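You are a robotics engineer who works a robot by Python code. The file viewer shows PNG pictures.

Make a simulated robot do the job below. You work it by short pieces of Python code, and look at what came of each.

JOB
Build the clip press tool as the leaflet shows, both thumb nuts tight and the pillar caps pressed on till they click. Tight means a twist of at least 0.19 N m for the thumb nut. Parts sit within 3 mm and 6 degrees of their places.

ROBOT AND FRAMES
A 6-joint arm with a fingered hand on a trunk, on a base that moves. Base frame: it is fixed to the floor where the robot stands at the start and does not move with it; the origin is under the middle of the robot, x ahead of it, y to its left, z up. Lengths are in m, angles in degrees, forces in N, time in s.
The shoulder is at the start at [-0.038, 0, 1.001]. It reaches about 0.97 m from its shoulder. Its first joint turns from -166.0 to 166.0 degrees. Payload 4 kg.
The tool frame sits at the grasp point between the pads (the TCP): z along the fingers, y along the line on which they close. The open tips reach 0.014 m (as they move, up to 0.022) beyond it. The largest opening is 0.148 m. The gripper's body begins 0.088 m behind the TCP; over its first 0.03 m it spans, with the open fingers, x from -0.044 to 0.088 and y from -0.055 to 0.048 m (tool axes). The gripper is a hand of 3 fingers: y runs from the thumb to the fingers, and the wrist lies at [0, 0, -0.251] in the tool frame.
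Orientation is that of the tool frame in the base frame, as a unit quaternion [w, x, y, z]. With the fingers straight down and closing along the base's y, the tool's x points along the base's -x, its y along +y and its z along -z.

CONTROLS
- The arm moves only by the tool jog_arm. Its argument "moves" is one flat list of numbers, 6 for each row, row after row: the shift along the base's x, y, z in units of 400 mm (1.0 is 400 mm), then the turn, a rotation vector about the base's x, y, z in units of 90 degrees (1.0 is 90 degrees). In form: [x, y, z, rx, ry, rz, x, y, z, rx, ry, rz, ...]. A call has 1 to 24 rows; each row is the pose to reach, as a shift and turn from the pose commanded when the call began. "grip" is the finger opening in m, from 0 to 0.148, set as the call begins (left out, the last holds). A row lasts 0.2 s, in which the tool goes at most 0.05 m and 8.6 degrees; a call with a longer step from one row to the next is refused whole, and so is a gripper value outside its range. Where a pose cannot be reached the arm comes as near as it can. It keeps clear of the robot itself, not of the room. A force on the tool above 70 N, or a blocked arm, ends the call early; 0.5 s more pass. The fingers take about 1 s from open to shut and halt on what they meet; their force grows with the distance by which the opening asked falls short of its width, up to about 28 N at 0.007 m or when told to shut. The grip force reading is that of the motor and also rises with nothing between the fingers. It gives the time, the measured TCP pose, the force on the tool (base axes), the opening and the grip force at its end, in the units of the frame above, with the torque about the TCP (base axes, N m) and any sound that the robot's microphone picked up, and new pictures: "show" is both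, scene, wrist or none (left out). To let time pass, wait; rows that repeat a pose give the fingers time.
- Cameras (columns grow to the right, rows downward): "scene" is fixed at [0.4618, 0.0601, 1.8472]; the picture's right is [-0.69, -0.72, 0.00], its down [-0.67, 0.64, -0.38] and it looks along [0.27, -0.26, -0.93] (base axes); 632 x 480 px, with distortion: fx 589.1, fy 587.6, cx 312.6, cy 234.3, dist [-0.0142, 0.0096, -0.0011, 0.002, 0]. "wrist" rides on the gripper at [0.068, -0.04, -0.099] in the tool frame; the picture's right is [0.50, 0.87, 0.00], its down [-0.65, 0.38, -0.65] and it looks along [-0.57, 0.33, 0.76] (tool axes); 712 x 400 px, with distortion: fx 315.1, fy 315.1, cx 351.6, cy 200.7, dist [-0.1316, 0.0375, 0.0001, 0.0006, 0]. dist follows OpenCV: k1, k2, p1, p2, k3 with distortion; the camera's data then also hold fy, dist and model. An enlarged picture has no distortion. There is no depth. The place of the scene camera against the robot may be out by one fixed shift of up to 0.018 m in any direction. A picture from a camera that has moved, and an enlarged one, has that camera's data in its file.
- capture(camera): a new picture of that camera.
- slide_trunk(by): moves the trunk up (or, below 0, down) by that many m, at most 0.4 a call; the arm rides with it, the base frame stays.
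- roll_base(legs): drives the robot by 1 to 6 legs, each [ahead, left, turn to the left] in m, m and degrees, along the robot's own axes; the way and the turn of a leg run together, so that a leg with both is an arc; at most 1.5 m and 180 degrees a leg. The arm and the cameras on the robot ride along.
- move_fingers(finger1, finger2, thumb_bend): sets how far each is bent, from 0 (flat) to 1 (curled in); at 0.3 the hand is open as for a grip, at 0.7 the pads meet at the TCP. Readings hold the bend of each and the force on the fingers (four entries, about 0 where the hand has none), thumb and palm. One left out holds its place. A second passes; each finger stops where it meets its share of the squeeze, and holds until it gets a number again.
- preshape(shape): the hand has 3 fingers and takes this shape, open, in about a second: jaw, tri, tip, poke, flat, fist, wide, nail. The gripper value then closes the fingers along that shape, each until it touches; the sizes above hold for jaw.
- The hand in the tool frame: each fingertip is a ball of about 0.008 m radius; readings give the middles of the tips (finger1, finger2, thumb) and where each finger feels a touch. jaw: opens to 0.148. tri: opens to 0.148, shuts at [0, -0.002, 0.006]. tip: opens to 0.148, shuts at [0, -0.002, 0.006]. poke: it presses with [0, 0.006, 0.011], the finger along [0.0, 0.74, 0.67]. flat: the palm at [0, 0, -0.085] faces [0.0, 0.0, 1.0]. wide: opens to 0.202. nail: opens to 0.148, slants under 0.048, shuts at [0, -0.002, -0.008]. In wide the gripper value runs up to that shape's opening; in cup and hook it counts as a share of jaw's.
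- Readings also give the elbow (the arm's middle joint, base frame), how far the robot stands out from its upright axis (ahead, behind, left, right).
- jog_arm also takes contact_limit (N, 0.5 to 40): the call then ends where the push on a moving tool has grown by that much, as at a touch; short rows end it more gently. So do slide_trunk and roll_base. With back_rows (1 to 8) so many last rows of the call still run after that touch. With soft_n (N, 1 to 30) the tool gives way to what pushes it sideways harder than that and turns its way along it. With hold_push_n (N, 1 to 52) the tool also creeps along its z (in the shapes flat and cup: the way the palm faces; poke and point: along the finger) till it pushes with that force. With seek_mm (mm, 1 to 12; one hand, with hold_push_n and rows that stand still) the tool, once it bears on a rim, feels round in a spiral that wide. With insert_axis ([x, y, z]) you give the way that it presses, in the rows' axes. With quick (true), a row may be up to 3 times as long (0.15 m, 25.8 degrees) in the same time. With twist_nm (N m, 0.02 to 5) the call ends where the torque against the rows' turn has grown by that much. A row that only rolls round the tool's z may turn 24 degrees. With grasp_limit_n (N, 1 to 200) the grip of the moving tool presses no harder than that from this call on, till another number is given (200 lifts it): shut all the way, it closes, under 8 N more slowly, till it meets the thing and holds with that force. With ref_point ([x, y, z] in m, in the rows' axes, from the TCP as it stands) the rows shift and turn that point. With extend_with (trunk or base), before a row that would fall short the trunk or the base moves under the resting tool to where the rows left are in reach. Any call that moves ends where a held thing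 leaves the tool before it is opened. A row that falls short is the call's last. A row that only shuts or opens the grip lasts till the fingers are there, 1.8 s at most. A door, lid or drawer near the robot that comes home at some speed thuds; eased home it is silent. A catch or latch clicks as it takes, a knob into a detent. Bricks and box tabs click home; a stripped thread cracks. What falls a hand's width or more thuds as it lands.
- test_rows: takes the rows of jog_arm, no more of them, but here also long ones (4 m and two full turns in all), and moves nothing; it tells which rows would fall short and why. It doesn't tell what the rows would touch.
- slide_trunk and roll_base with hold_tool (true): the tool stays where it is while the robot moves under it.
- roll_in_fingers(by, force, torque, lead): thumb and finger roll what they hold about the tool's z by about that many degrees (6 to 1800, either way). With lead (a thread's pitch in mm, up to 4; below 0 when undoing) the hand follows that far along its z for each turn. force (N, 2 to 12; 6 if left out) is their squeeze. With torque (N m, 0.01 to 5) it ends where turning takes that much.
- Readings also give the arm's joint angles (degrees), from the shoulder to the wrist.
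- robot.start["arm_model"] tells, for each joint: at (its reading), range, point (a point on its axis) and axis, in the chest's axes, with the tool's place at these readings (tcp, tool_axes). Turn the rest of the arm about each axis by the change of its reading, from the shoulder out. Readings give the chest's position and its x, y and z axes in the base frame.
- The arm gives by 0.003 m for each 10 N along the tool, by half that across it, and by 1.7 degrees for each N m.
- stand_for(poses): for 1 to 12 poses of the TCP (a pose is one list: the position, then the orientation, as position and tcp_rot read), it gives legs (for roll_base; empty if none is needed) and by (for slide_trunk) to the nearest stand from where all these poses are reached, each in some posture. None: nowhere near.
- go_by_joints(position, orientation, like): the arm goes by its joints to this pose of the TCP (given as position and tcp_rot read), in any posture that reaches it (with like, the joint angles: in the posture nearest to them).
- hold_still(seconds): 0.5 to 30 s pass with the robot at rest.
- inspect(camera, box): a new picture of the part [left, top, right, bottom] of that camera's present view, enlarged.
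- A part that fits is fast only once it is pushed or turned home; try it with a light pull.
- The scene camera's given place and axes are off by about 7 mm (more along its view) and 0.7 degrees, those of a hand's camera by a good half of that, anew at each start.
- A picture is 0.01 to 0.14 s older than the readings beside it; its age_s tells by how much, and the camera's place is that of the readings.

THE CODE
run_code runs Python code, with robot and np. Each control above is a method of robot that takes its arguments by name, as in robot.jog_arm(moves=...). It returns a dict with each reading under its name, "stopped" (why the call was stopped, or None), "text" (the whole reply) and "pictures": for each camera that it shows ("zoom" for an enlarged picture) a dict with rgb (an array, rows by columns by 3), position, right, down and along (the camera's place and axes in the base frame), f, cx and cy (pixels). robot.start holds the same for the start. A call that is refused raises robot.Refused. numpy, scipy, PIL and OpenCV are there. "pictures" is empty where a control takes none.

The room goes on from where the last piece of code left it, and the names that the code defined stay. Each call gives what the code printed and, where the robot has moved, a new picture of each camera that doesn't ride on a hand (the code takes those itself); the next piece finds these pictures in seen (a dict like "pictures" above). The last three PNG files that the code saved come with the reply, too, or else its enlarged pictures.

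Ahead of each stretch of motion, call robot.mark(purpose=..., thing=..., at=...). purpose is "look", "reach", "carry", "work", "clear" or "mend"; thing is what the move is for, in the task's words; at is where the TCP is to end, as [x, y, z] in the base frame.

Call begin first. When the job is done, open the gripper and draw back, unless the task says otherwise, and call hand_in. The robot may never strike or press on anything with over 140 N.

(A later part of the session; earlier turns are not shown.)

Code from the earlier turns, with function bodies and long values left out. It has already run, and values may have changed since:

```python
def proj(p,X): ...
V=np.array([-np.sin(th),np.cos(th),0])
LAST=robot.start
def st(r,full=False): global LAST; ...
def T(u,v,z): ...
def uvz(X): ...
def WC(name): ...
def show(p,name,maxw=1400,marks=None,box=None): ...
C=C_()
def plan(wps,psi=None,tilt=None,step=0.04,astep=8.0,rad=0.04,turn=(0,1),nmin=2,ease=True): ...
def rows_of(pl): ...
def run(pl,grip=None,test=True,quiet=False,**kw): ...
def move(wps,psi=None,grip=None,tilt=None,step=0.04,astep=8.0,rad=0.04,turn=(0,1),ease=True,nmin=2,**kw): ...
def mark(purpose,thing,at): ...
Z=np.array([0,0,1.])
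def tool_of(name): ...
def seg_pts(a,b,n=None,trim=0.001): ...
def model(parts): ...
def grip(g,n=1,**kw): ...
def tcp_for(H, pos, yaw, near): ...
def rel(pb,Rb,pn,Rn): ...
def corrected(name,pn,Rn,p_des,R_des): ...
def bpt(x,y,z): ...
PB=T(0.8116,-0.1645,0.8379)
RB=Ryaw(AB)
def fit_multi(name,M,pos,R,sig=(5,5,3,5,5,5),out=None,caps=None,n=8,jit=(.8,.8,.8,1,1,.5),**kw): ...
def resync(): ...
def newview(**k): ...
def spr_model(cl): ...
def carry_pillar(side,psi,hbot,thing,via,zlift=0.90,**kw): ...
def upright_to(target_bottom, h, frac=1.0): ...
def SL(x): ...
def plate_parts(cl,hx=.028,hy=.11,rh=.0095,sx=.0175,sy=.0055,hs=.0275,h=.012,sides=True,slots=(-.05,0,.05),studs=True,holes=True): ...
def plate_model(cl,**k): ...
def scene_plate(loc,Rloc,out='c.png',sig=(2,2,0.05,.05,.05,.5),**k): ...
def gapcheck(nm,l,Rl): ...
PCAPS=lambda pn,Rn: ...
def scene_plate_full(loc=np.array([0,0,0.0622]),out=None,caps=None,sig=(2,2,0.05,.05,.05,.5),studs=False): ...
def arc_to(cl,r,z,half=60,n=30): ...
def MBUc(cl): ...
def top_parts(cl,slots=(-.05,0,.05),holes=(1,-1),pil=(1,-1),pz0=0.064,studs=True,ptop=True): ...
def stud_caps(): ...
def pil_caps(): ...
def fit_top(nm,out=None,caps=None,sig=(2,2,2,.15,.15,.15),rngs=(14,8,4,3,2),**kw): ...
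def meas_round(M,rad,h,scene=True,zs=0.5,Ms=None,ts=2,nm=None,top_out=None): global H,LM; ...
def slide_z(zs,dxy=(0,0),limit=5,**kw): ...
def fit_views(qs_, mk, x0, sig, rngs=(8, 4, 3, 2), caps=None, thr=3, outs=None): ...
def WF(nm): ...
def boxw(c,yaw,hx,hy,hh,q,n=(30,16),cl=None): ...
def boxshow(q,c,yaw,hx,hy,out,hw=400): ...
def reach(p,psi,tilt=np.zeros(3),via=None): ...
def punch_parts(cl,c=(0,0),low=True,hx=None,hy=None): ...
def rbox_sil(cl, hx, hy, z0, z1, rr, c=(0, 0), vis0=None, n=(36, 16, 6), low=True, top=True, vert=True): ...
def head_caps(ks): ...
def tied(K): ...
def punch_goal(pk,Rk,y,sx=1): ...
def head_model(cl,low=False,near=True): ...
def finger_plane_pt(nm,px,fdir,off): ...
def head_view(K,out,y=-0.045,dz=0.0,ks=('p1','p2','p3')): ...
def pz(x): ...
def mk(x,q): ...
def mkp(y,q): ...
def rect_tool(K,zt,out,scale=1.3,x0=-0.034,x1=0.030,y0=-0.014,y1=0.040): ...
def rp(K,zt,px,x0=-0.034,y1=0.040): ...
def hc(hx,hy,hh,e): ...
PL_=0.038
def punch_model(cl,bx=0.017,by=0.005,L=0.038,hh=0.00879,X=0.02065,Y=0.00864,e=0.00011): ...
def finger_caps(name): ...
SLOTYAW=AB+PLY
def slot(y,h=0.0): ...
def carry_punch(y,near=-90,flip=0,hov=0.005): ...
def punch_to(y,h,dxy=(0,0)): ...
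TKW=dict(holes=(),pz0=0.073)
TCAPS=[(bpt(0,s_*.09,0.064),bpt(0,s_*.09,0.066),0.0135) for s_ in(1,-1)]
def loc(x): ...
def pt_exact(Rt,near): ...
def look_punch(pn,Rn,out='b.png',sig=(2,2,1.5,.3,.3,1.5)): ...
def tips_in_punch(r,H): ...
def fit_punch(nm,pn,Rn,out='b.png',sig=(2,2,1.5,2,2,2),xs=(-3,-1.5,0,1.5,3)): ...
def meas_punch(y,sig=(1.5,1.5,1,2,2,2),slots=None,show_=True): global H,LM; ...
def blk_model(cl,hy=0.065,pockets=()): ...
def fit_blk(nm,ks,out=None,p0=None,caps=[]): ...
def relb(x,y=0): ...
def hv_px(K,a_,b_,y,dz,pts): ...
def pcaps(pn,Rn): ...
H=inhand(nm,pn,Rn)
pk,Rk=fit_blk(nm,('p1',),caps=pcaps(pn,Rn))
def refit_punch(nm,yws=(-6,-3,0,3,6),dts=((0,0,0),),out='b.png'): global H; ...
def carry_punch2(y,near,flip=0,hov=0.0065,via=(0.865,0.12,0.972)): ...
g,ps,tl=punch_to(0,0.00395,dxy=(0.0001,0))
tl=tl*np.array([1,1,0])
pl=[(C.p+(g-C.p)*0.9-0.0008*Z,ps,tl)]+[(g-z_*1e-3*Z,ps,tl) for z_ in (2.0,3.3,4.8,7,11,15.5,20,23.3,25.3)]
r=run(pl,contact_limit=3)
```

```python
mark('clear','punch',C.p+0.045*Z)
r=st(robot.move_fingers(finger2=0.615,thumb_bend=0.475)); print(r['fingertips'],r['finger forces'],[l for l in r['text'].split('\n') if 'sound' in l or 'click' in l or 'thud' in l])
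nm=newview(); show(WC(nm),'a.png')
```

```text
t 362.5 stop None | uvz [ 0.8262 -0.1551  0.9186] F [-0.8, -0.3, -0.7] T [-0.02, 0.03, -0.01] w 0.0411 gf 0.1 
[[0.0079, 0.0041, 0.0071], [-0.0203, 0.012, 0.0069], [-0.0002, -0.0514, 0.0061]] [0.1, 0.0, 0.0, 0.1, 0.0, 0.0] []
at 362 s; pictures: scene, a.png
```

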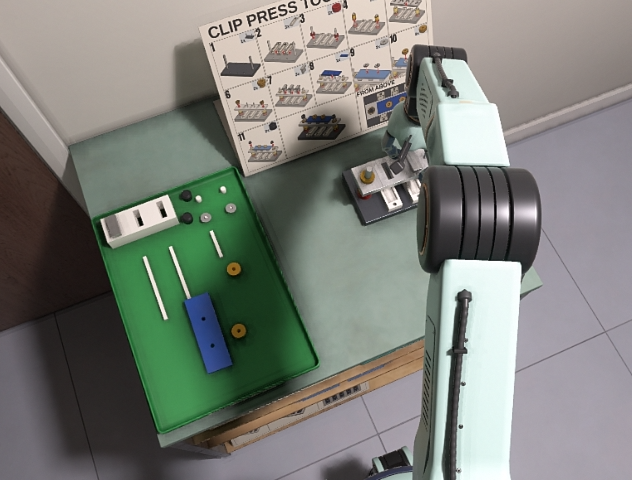

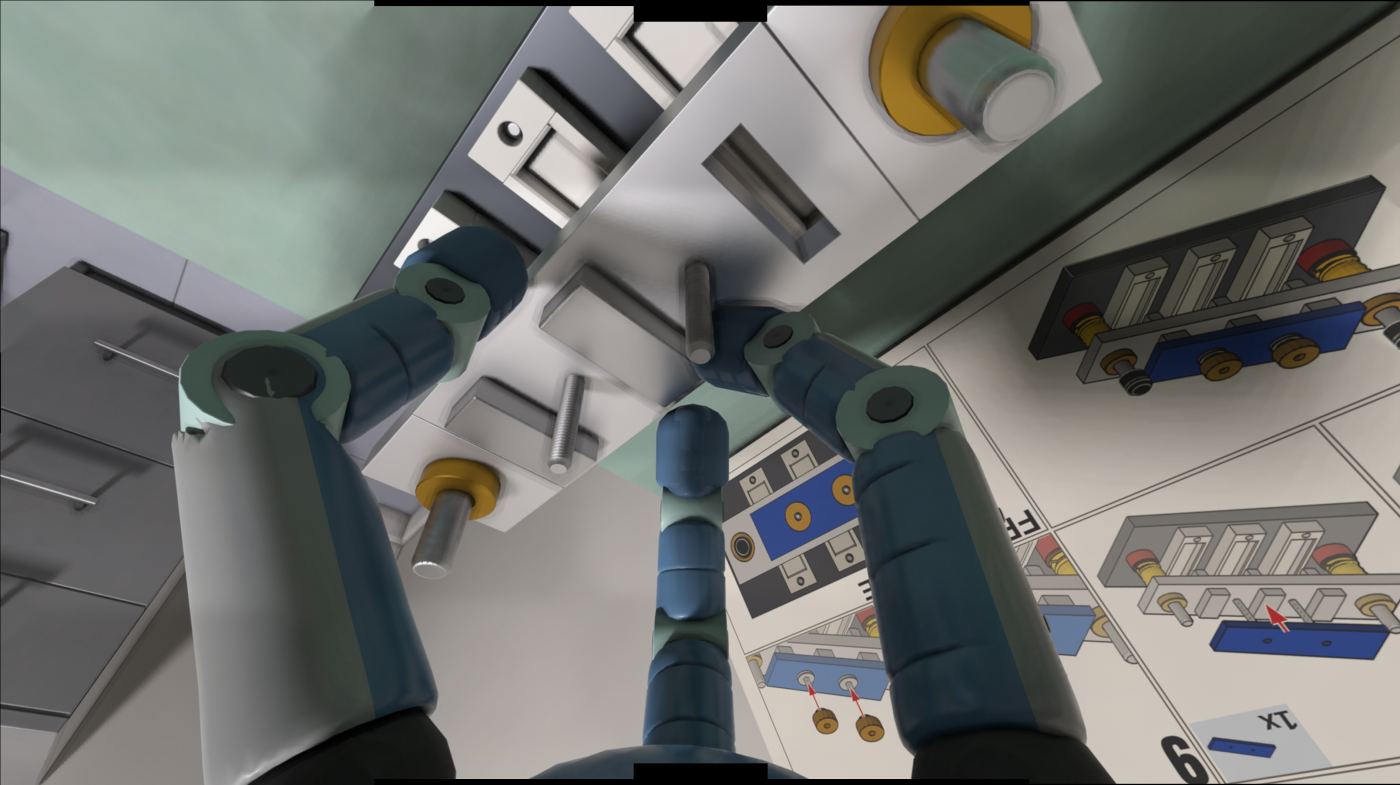

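```python
def head_only(cl,hh=0.00879,X=0.02065,Y=0.00864,e=0.00011):
    sx=np.sign(cl[0]); sy=np.sign(cl[1]); parts=[]
    parts.append(seg_pts((-X,-sy*Y,0),(X,-sy*Y,0),40,trim=0.0015)); parts.append(seg_pts((-sx*X,-Y,0),(-sx*X,Y,0),24,trim=0.0012))
    parts.append(seg_pts((-X,sy*(Y+e),-hh),(X,sy*(Y+e),-hh),40,trim=0.0015)); parts.append(seg_pts((sx*(X+e),-Y,-hh),(sx*(X+e),Y,-hh),18,trim=0.0012))
    return model(parts)
def seated_marks(pb,Rb,y):
    c=slot(y); X,Y=.021,.009
    return pb+(c+np.array([(X,Y,.009),(-X,Y,.009),(-X,-Y,.009),(X,-Y,.009)]))@Rb.T, pb+(c+np.array([(X,Y,0),(-X,Y,0),(-X,-Y,0),(X,-Y,0)]))@Rb.T
best=None;q=WC(nm)
M=model(top_parts(RB.T@(q['position']-PB),**{**TKW,'slots':(.05,)}))
pb,Rb=fit_multi(nm,M,PB,RB,sig=(2,2,2,.15,.15,.15),out='b.png',jit=(1.2,1.2,.7,0,0,0),caps=stud_caps()+TCAPS,n=10)
a1,a2=seated_marks(pb,Rb,0); b1,b2=seated_marks(pb,Rb,-.05); c=proj(q,a1.mean(0))[0]
show(q,'a.png',marks={'a':a1,'b':a2,'c':b1,'d':b2},box=(c[0]-450,c[1]-250,c[0]+350,c[1]+400))
```

```text
score 0.76 fit w122 uvz [ 0.814  -0.1644  0.8381] dx [-0.07 -0.    0.02 -0.    0.07  0.  ] sd [0.08 0.05 0.06 0.04 0.07 0.03] n 312 med 0.54 inl 0.8
at 362 s; pictures: b.png, a.png
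```

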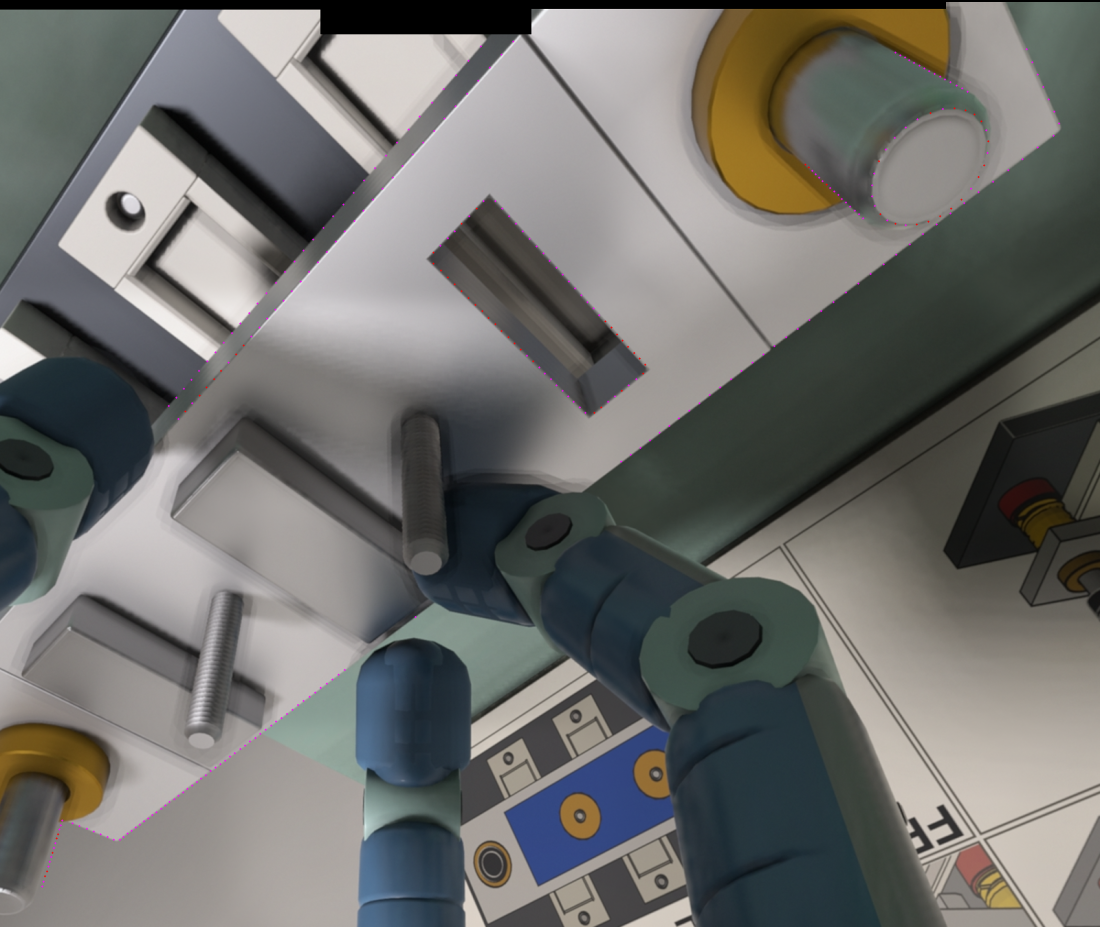

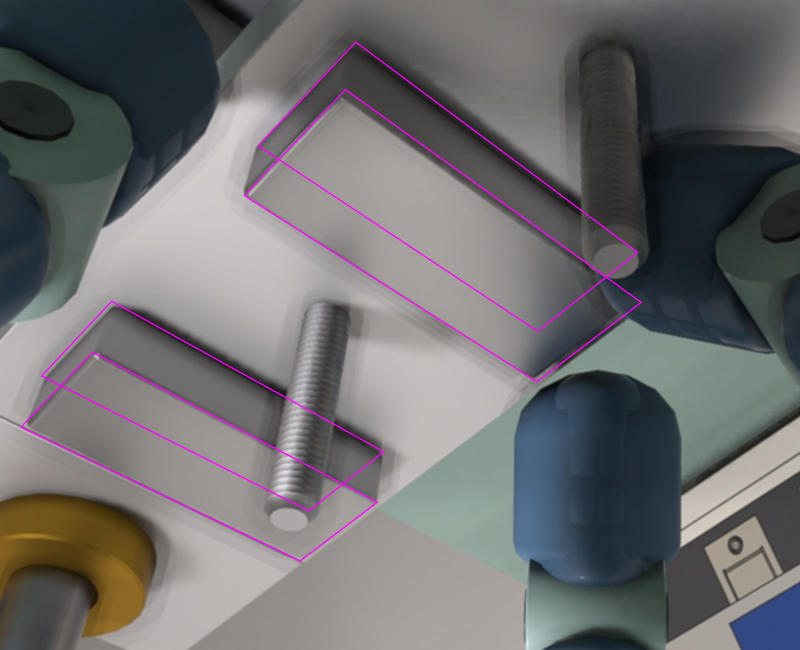

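```python
PK0=T(0.9190,0.3362,0.8558); RK0=Rk.copy()
g1=PK0+RK0@np.array([0,0.045+0.0056,-0.002]); print(uvz(g1))
for lean in (0,0.5,1,1.5,2,3):
    out=[]
    for dz in (0.04,0.0):
        mv=rows_of([(g1+dz*Z,0.5,-lean*V)]); t=robot.test_rows(moves=mv)['text']; out.append(t.split('\n')[0][:150])
    print(lean,out)
```

```text
[0.9183 0.3868 0.8537]
0 ['every row is in reach', 'every row is in reach']
0.5 ['every row is in reach', 'every row is in reach']
1 ['every row is in reach', 'every row is in reach']
1.5 ['every row is in reach', 'every row is in reach']
2 ['every row is in reach', 'every row is in reach']
3 ['every row is in reach', 'every row is in reach']
at 362 s; pictures: scene
```

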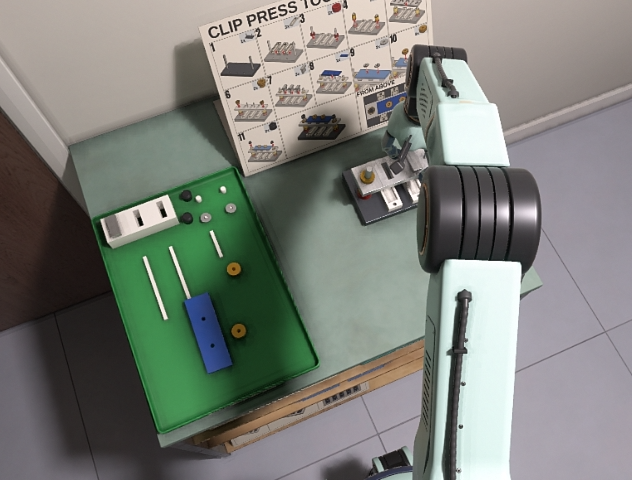

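```python
resync(); p0=uvz(C.p)
r=run([(T(p0[0],p0[1],p0[2]+dz),C.psi,C.tilt*k) for dz,k in ((0.004,1),(0.020,.9),(0.038,.6),(0.048,0.3))],grasp_limit_n=20)
gh=g1+0.0145*Z; gg=uvz(gh); mark('reach','punch',g1)
r=move([T(p0[0]+0.003,p0[1]+0.11,0.968),T(0.865,0.13,0.955),T(gg[0]-0.002,gg[1]-0.004,0.900),gh],psi=0.5,tilt=np.zeros(3),rad=[0.04,0.06,0.025],grip=0.040,turn=(0.05,0.8))
nm=newview(); pk,Rk=head_view(nm,'a.png',y=0.045,ks=('p1',))
P,R=tool_of(nm); print(relb(LAST['fingertips'],0.045),uvz(np.array(LAST['contact_force'])),LAST['finger forces']); show(WC(nm),'b.png')
```

```text
t 363.7 stop None | uvz [ 0.8251 -0.1551  0.9683] F [1.1, 0.9, -0.5] T [0.0, -0.02, 0.02] w 0.0411 gf 0.0 
    read-cmd mm [-1.077   0.0019  1.7   ] psi -77.06 -77.09 tilt [-0.3776 -0.9666] j [26.0, 46.8, 0.0, 67.3, 3.1, 59.8, -40.1] chest z 1.1559
t 367.3 stop None | uvz [0.9152 0.3874 0.8713] F [0.4, 0.3, -0.2] T [0.02, -0.02, 0.0] w 0.0387 gf 0.1 
    read-cmd mm [-3.111   0.6568  3.0609] psi 0.14 0.5 tilt [-0.0691 -0.2468] j [-21.5, 80.2, 0.0, 13.5, -2.3, 80.6, -68.3] chest z 1.1525
score 0.82 fit w123 uvz [0.92   0.3347 0.8567] dx [-0.    0.   -0.   -0.01 -0.02 -0.  ] sd [0.02 0.03 0.04 0.05 0.05 0.03] n 411 med 0.19 inl 0.8
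TCP rel head foot mm [-4.0326  6.4448 14.6492]
[[-27.9  21.2  21.6]
 [ 20.5  20.4  22.2]
 [ -4.4 -20.9  22.1]] [ 0.2607  0.4266 -0.2   ] [0.0, 0.0, 0.0, 0.0, 0.0, 0.1]
at 367 s; pictures: scene, a.png, b.png
```

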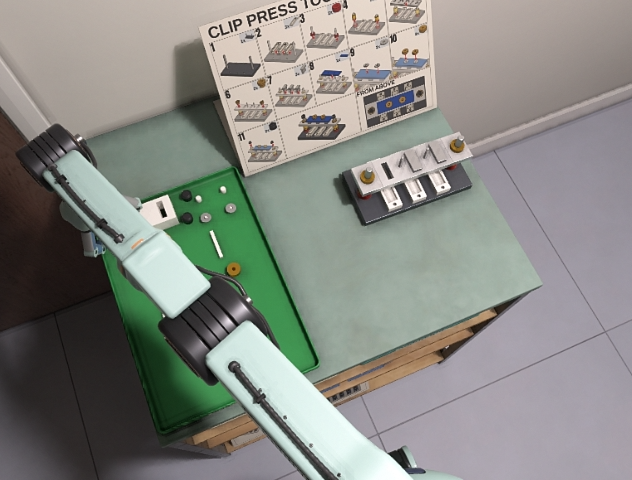

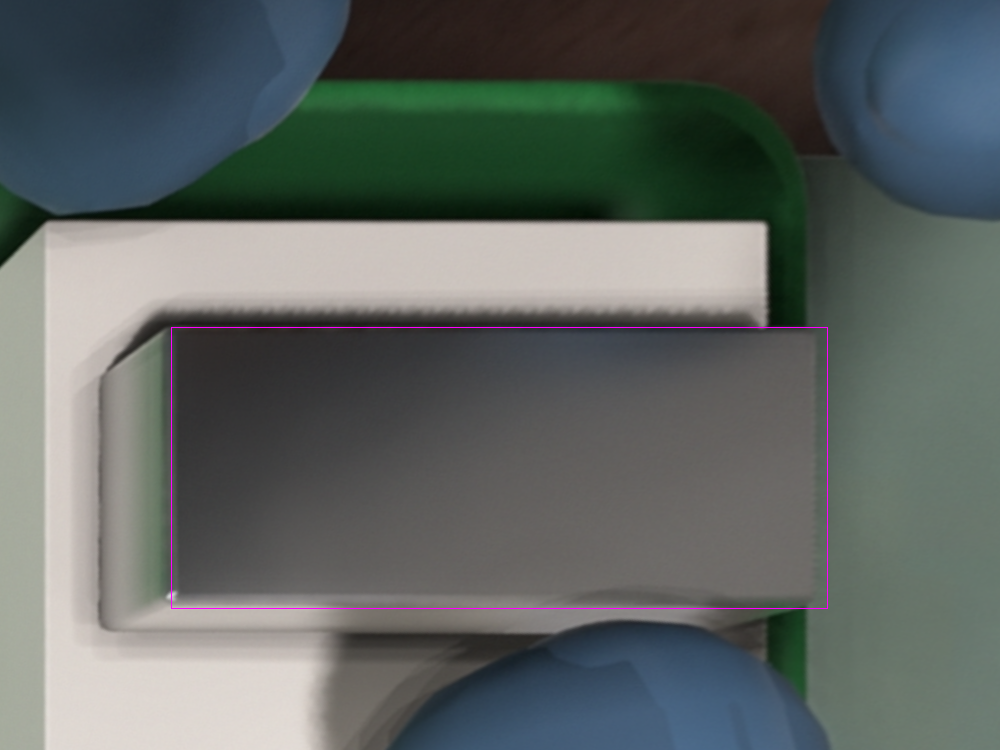

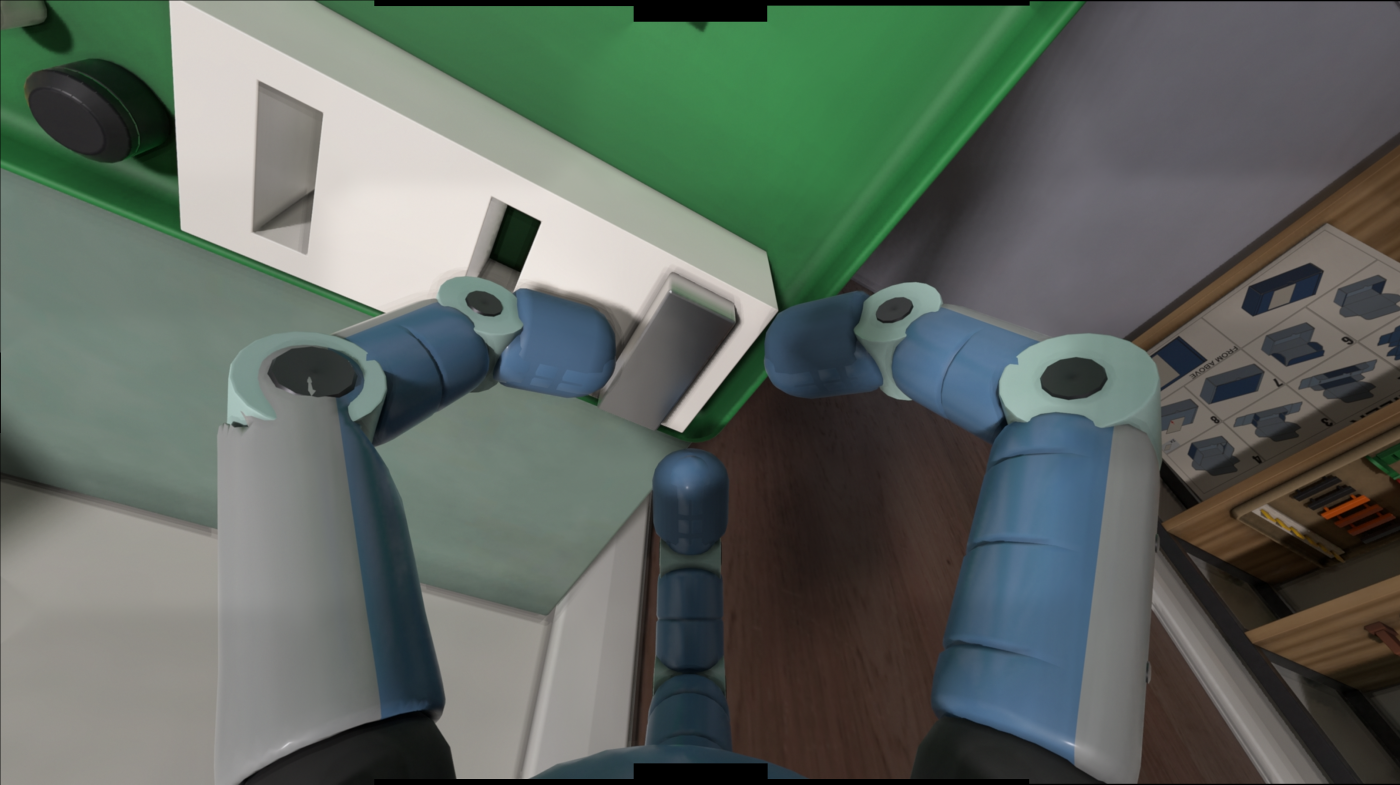

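```python
a=C.p.copy(); d=Rk@np.array([0.0030,-0.0010,0]); t0=C.tilt.copy(); tl=-1.2*V
r=run([(a+d*f-z*1e-3*Z,C.psi,t0+(tl-t0)*f) for f,z in ((0.6,1.5),(1,4.5),(1,7.5))],contact_limit=3)
nm=newview(); pk,Rk=head_view(nm,'a.png',y=0.045,ks=('p1',))
P,R=tool_of(nm); print(relb(LAST['fingertips'],0.045),uvz(np.array(LAST['contact_force'])),LAST['finger forces'])
```

```text
t 368.6 stop None | uvz [0.9206 0.3851 0.8599] F [0.3, -0.6, 1.2] T [0.0, 0.0, 0.01] w 0.0387 gf 0.0 
    read-cmd mm [-0.7624 -0.7719 -0.8504] psi 0.14 0.5 tilt [-0.0514 -0.9439] j [-21.3, 80.5, 0.0, 16.0, -2.5, 77.6, -68.3] chest z 1.1573
score 0.81 fit w124 uvz [0.9187 0.3363 0.8567] dx [-0.    0.01 -0.01 -0.01 -0.02 -0.  ] sd [0.02 0.03 0.04 0.05 0.04 0.03] n 381 med 0.18 inl 0.78
TCP rel head foot mm [1.6557 4.1786 4.7605]
[[-22.3  18.9  11.4]
 [ 26.1  18.2  12.6]
 [  1.2 -23.2  12.2]] [ 0.5006 -0.4466  1.2   ] [0.0, 0.0, 0.1, 0.1, 0.0, 0.1]
at 369 s; pictures: scene, a.png
```

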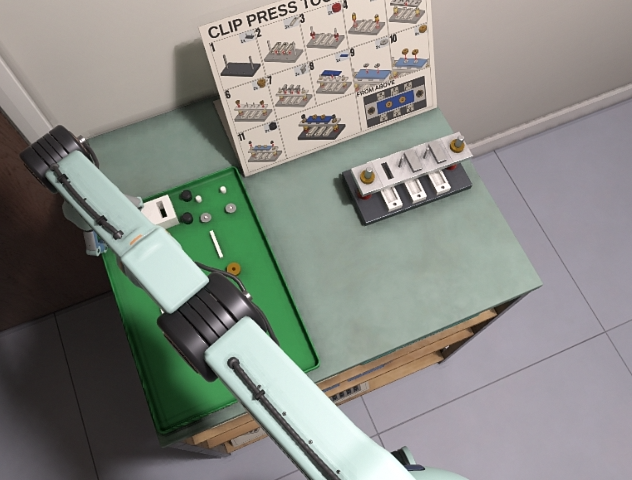

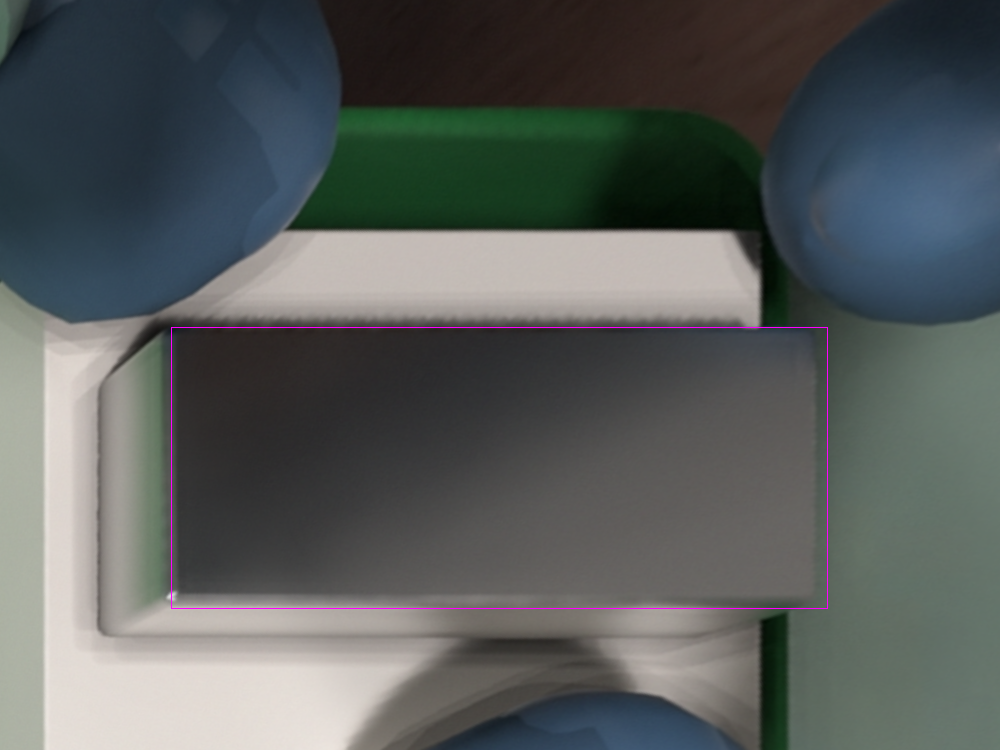

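```python
a=C.p.copy(); d=Rk@np.array([-0.0018,0.0009,0])
r=run([(a+d*f-z*1e-3*Z,C.psi,C.tilt) for f,z in ((0.8,1.5),(1,3.3),(1,4.7),(1,5.7),(1,6.7),(1,7.5))],contact_limit=3)
nm=newview(); pk,Rk=head_view(nm,'a.png',y=0.045,ks=('p1',))
P,R=tool_of(nm); print(relb(LAST['fingertips'],0.045),uvz(np.array(LAST['contact_force'])),LAST['finger forces'],LAST.get('touch'),LAST['joint angles'])
```

```text
t 370.4 stop stopped in row 6: the force on the tool changed by as much as was asked; the commanded pose now lies on the row's line, as far along as the tool got | uvz [0.9181 0.3872 0.8559] F [-0.1, 0.4, 1.2] T [0.02, 0.02, 0.01] w 0.0393 gf 0.0 
    stopped in row 6: the force on the tool changed by as much as was asked; the commanded pose now lies on the row's line, as far along as the tool got
score 0.83 fit w125 uvz [0.9195 0.3353 0.8562] dx [-0.   -0.01  0.    0.   -0.    0.01] sd [0.02 0.03 0.04 0.05 0.04 0.03] n 381 med 0.19 inl 0.81
TCP rel head foot mm [-0.5308  5.1682 -0.3128]
[[-24.5  19.9   6.3]
 [ 23.9  19.1   7.5]
 [ -1.  -22.2   7.1]] [-0.2408  0.3347  1.2   ] [1.3, 0.1, 0.0, 0.1, 0.0, 0.0] [[0.0211, 0.0104, 0.0007], None, None] [-21.4, 79.3, 0.0, 19.4, -2.5, 75.5, -68.1]
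at 370 s; pictures: scene, a.png
```

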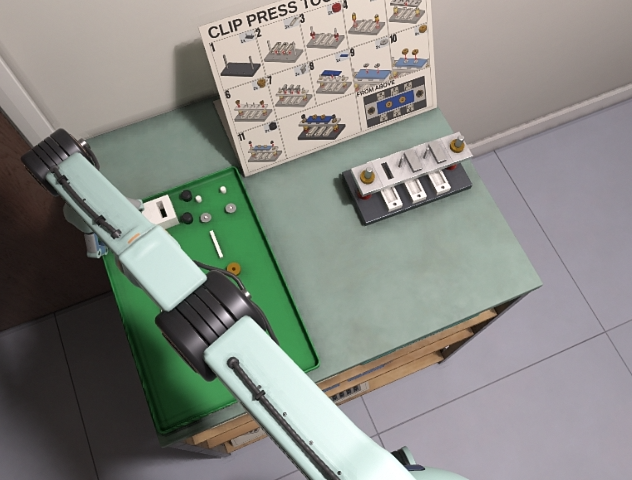

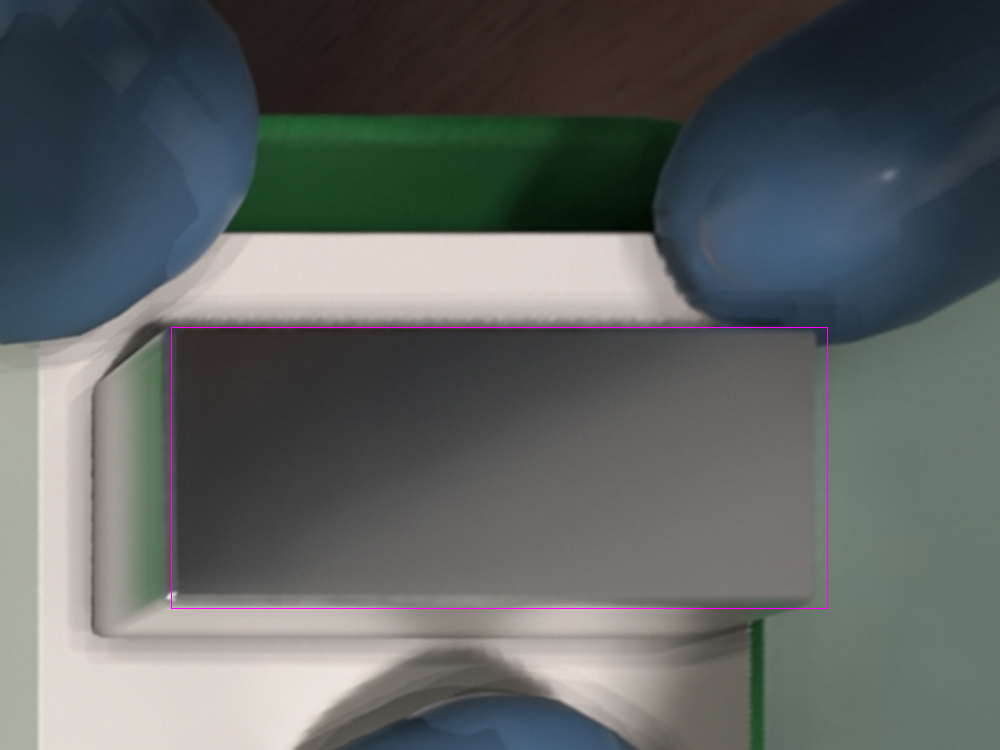

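```python
r=grip(0.0,n=3,grasp_limit_n=8,hold_push_n=3.5)
nm=newview(); pk,Rk=head_view(nm,'a.png',y=0.045,ks=('p1',))
P,R=tool_of(nm); print(relb(LAST['fingertips'],0.045),uvz(np.array(LAST['contact_force'])),uvz(np.array(LAST['ft_torque'])),LAST['finger forces'],LAST.get('touch'),[l for l in r['text'].split('\n') if 'mean' in l])
```

```text
t 372.2 stop None | uvz [0.9189 0.3868 0.8533] F [0.5, -0.3, 4.5] T [-0.03, 0.01, 0.02] w 0.0211 gf 8.4 
    ['t: 372.2', 'position: [0.9968, 0.0196, 0.8533]']
    tips [[0.0122, 0.0094, -0.01], [-0.0106, 0.0093, -0.0103], [0.0, -0.021, -0.0091]] ff [4.0, 5.4, 0.0, 0.0, 10.9] touch [[0.0099, 0.0019, -0.0045], [-0.0087, 0.0033, -0.0056], [-0.0004, -0.0163, -0.007]]
score 0.78 fit w126 uvz [0.9196 0.3367 0.8556] dx [-0.01 -0.    0.01  0.01 -0.02  0.01] sd [0.05 0.03 0.1  0.08 0.04 0.04] n 370 med 0.19 inl 0.72
TCP rel head foot mm [-0.3262  5.7195 -1.4541]
[[-12.5  15.3   8.4]
 [ 10.2  14.9   8.9]
 [ -0.6 -15.3   7.7]] [ 0.5755 -0.0939  4.5   ] [-0.0316 -0.0018  0.02  ] [4.0, 5.4, 0.0, 0.0, 10.9, 0.0] [[0.0099, 0.0019, -0.0045], [-0.0087, 0.0033, -0.0056], [-0.0004, -0.0163, -0.007]] ['mean force: [0.78, 0.1, 2.05]']
at 372 s; pictures: scene, a.png
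```

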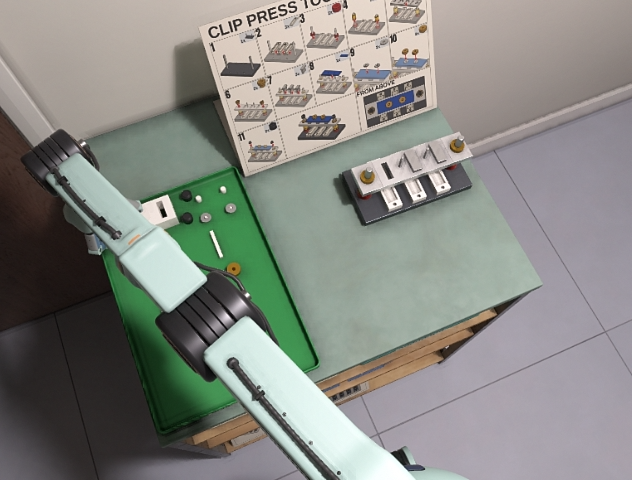

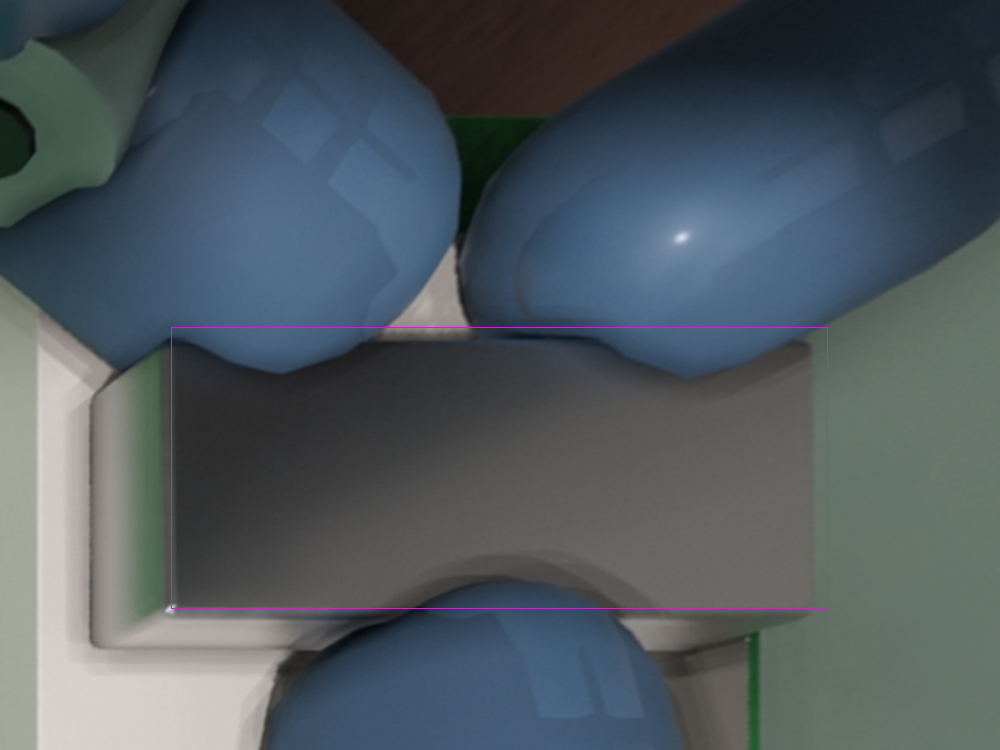

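```python
a=C.p.copy(); mark('carry','punch',a+0.033*Z-0.022*V)
r=run([(a+z*1e-3*Z+0.0003*V*min(1,z/4),C.psi,C.tilt) for z in (2,4.5,8,12)],contact_limit=11)
print(r['finger forces'],r['fingertips'],r.get('touch'),uvz(np.array(r['contact_force'])),r['bend'])
nm=newview(); show(WC(nm),'b.png',box=(900,400,1900,1200))
```

```text
t 373.5 stop None | uvz [0.9185 0.3874 0.8643] F [-0.6, 2.4, -1.7] T [0.05, 0.0, 0.02] w 0.0196 gf 8.1 
    read-cmd mm [-0.4446  0.2764 -1.    ] psi 0.14 0.5 tilt [ 0.0394 -0.8096] j [-21.5, 78.4, 0.0, 19.9, -2.5, 75.9, -68.1] chest z 1.1573
[4.0, 5.6, 0.1, 0.0, 8.6, 0.1] [[0.0122, 0.0094, -0.01], [-0.0106, 0.0087, -0.0089], [0.0005, -0.0209, -0.0075]] [[0.0111, 0.003, -0.005], [-0.0089, 0.0021, -0.0041], [0.0002, -0.0157, -0.0077]] [-1.4449  2.0081 -1.7   ] [0.72, 0.72, 0.56]
at 374 s; pictures: scene, b.png
```

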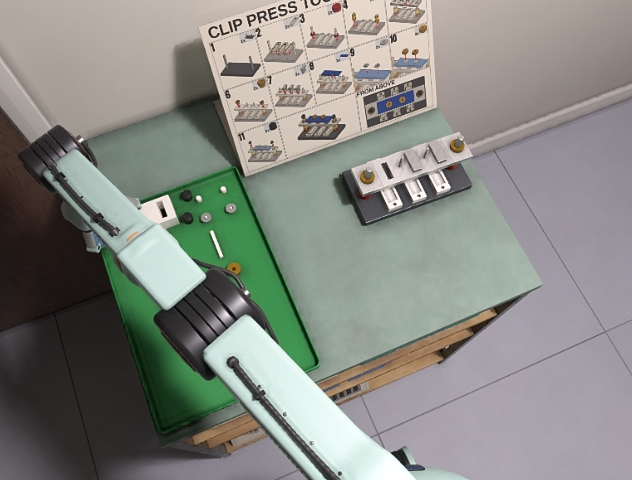

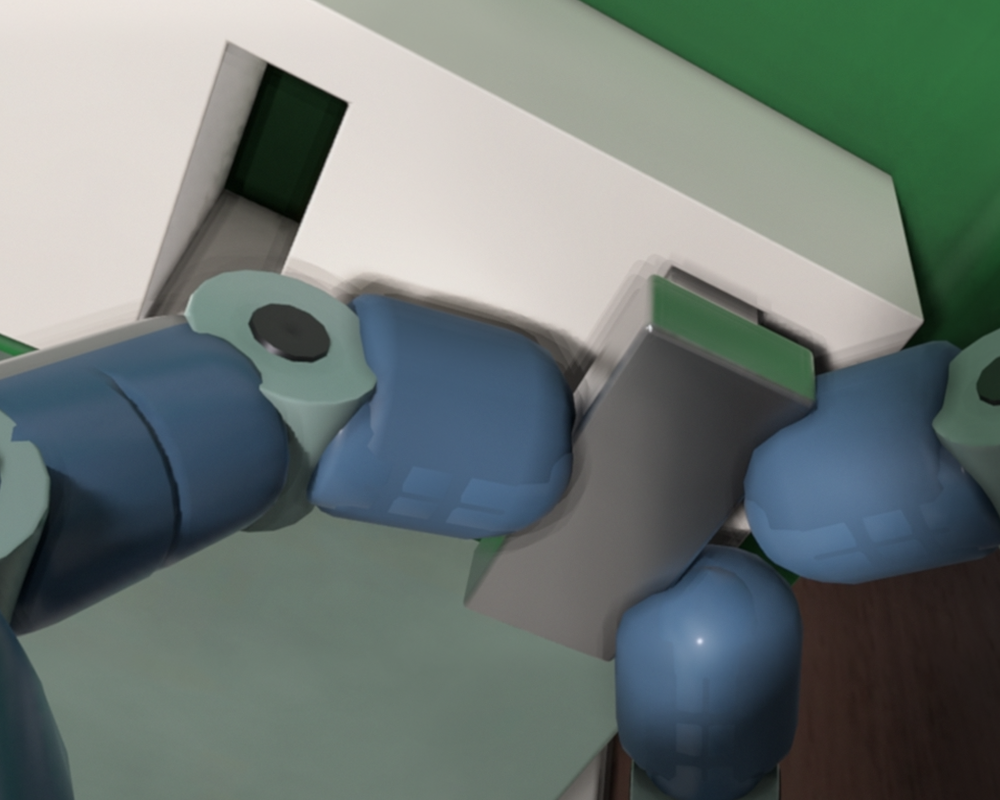

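```python
a=C.p.copy(); d=T(-0.0003,0.0006,0)
r=run([(a+d+z*1e-3*Z,C.psi,C.tilt) for z in (3,8,13.5,18.5,22.5,25.5)],contact_limit=8)
print(r['finger forces'],r['fingertips'],r.get('touch'),uvz(np.array(r['contact_force'])),r['bend'])
nm=newview(); P,R=tool_of(nm)
H=(np.array([-0.00045,-0.0067,-0.0093]),R.T@Rk)
pn,Rn=refit_punch(nm,yws=(-2,0,2))
pk,Rk=fit_blk(nm,(),out='a.png',caps=pcaps(pn,Rn)); rel(pk,Rk,pn,Rn)
```

```text
t 375.2 stop None | uvz [0.9175 0.3882 0.8907] F [0.6, -0.5, -1.8] T [-0.01, 0.03, 0.02] w 0.0203 gf 8.0 
    read-cmd mm [-1.1089  0.4766 -0.1   ] psi 0.14 0.5 tilt [-0.0731 -0.8313] j [-21.7, 75.0, 0.0, 22.6, -2.6, 76.5, -67.9] chest z 1.1573
[4.6, 6.0, 0.1, 0.0, 10.4, 0.0] [[0.0117, 0.01, -0.0091], [-0.0108, 0.0078, -0.0088], [0.0005, -0.0209, -0.0075]] [[0.0111, 0.0019, -0.006], [-0.0091, 0.0018, -0.0047], [-0.0003, -0.0161, -0.0077]] [ 0.7424 -0.2427 -1.8   ] [0.72, 0.72, 0.56]
score 0.81 fit w128 uvz [0.917  0.3809 0.899 ] dx [ 0.02  0.02 -0.04 -0.02 -0.01  0.  ] sd [0.15 0.15 0.25 0.19 0.17 0.19] n 143 med 0.28 inl 0.78
in hand mm [-0.1887 -6.2851 -9.2976] axis z in tool [0.2431 1.5546] yaw -179.84
[[-11.9  16.2   0.3]
 [ 10.6  14.1  -0.2]
 [ -0.7 -14.6  -2.2]] 0.06266077226604082
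score 0.81 fit w128 uvz [0.9186 0.3354 0.8553] dx [-0.01 -0.    0.01  0.02 -0.02  0.01] sd [0.03 0.02 0.06 0.07 0.05 0.04] n 459 med 0.21 inl 0.79
rel mm [-0.88 45.52 43.69] rot [-1.72 -0.83 -0.7 ]
at 375 s; pictures: scene, b.png, a.png
```

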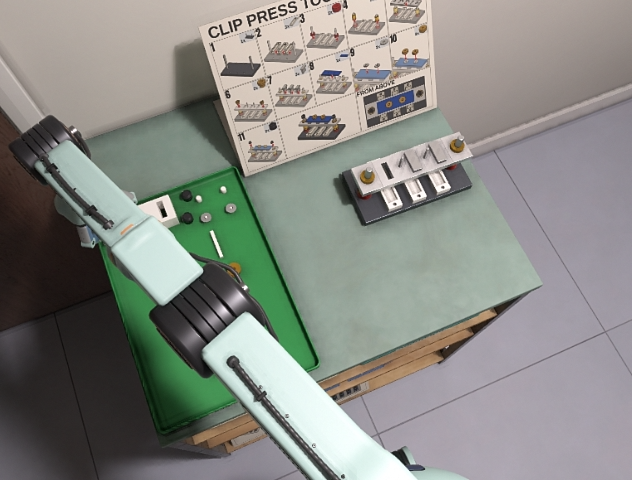

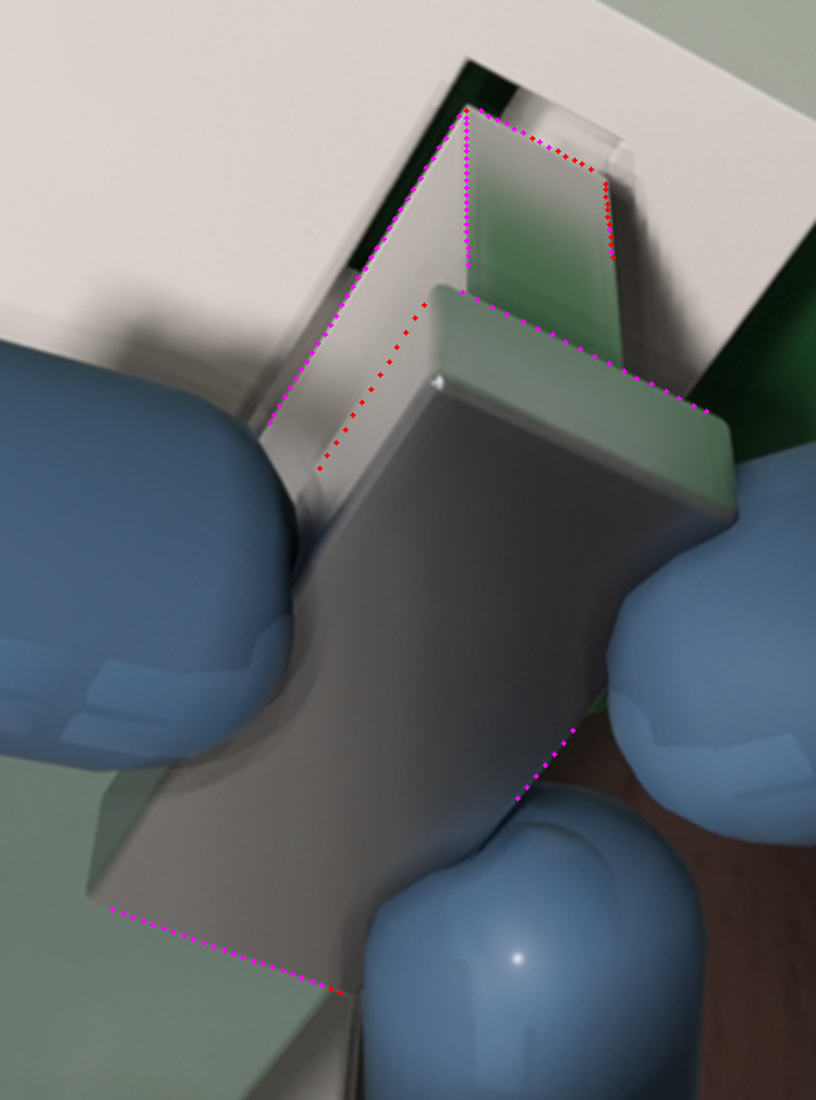

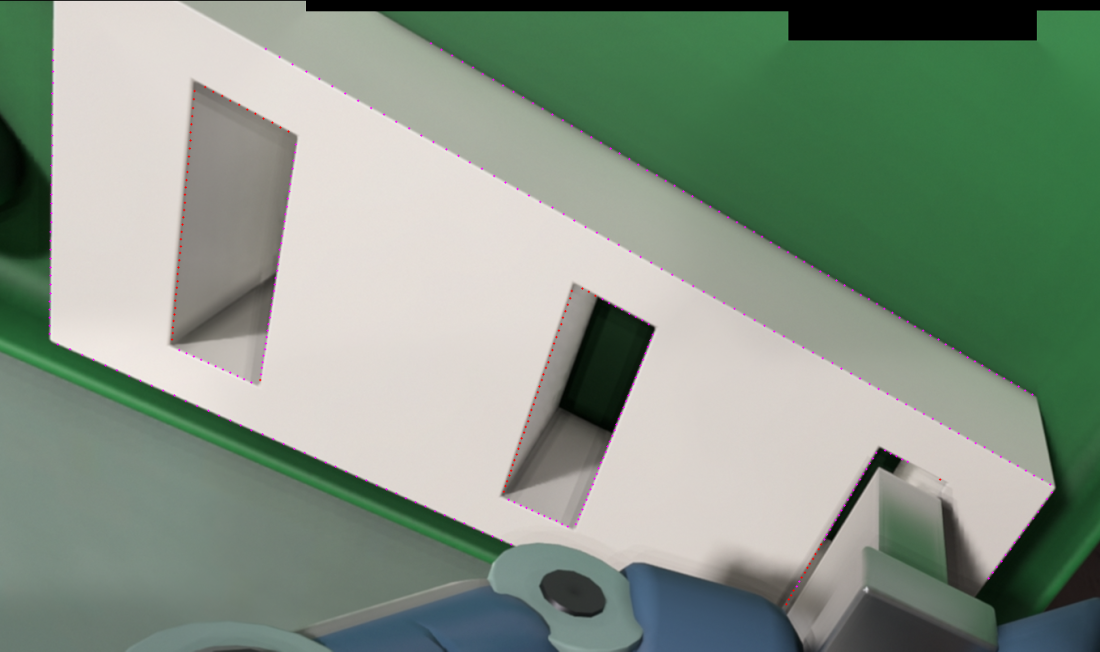

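```python
g,ps,tl=corrected(nm,pn,Rn,pk+Rk@np.array([0.0,0.0225,0.0393]),Rk)
print(uvz(g-C.p)*1000,ps,uvz(tl))
mark('carry','punch',g)
a=C.p.copy(); tl=tl*np.array([1,1,0]); t0=C.tilt.copy(); p0=C.psi
dz=(a-g)[2]
pl=[(np.r_[(a+(g-a)*f)[:2],g[2]+h],p0+(ps-p0)*f,t0+(tl-t0)*f) for f,h in ((0.2,dz+0.0005),(0.5,dz+0.0005),(0.8,dz),(0.97,0.0032),(1,0.0014),(1,0.0),(1,-0.001),(1,-0.002),(1,-0.003))]
r=run(pl,contact_limit=2)
print(r['finger forces'],r['fingertips'],r.get('touch'),uvz(np.array(r['contact_force'])),r['bend'])
nm=newview(); pn,Rn=refit_punch(nm,yws=(0,))
pk,Rk=fit_blk(nm,(),out='a.png',caps=pcaps(pn,Rn)); rel(pk,Rk,pn,Rn)
```

```text
[  0.9824 -22.7326  -4.2147] 1.1916108321498768 [ 1.7156 -0.3387 -0.    ]
t 377.8 stop stopped in row 9: the force on the tool changed by as much as was asked; the commanded pose now lies on the row's line, as far along as the tool got | uvz [0.9201 0.3641 0.8842] F [-0.3, 0.0, -0.5] T [0.02, 0.03, 0.01] w 0.0204 gf 7.9 
    stopped in row 9: the force on the tool changed by as much as was asked; the commanded pose now lies on the row's line, as far along as the tool got
[4.5, 6.0, 0.1, 0.0, 10.6, 0.0] [[0.0117, 0.01, -0.0091], [-0.0108, 0.0078, -0.0088], [0.0005, -0.0209, -0.0075]] [[0.0111, 0.002, -0.006], [-0.009, 0.0018, -0.0046], [0.0002, -0.0164, -0.0085]] [-0.2787 -0.1109 -0.5   ] [0.72, 0.72, 0.56]
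score 0.8 fit w129 uvz [0.9185 0.3591 0.8955] dx [-0.01 -0.01  0.02  0.   -0.01 -0.01] sd [0.11 0.11 0.17 0.15 0.13 0.23] n 144 med 0.38 inl 0.85
in hand mm [-0.0817 -6.6004 -9.5474] axis z in tool [-0.1419  1.2247] yaw -179.96
[[-11.8  16.6  -0.1]
 [ 10.7  14.4  -0.4]
 [ -0.6 -14.3  -2.4]] 1.0239440024971418
score 0.79 fit w129 uvz [0.9189 0.3369 0.8566] dx [-0.01  0.    0.02  0.02 -0.02  0.01] sd [0.04 0.03 0.1  0.09 0.05 0.04] n 456 med 0.25 inl 0.75
rel mm [ 0.01 22.16 38.81] rot [ 0.27 -0.01  0.3 ]
at 378 s; pictures: scene, b.png, a.png
```

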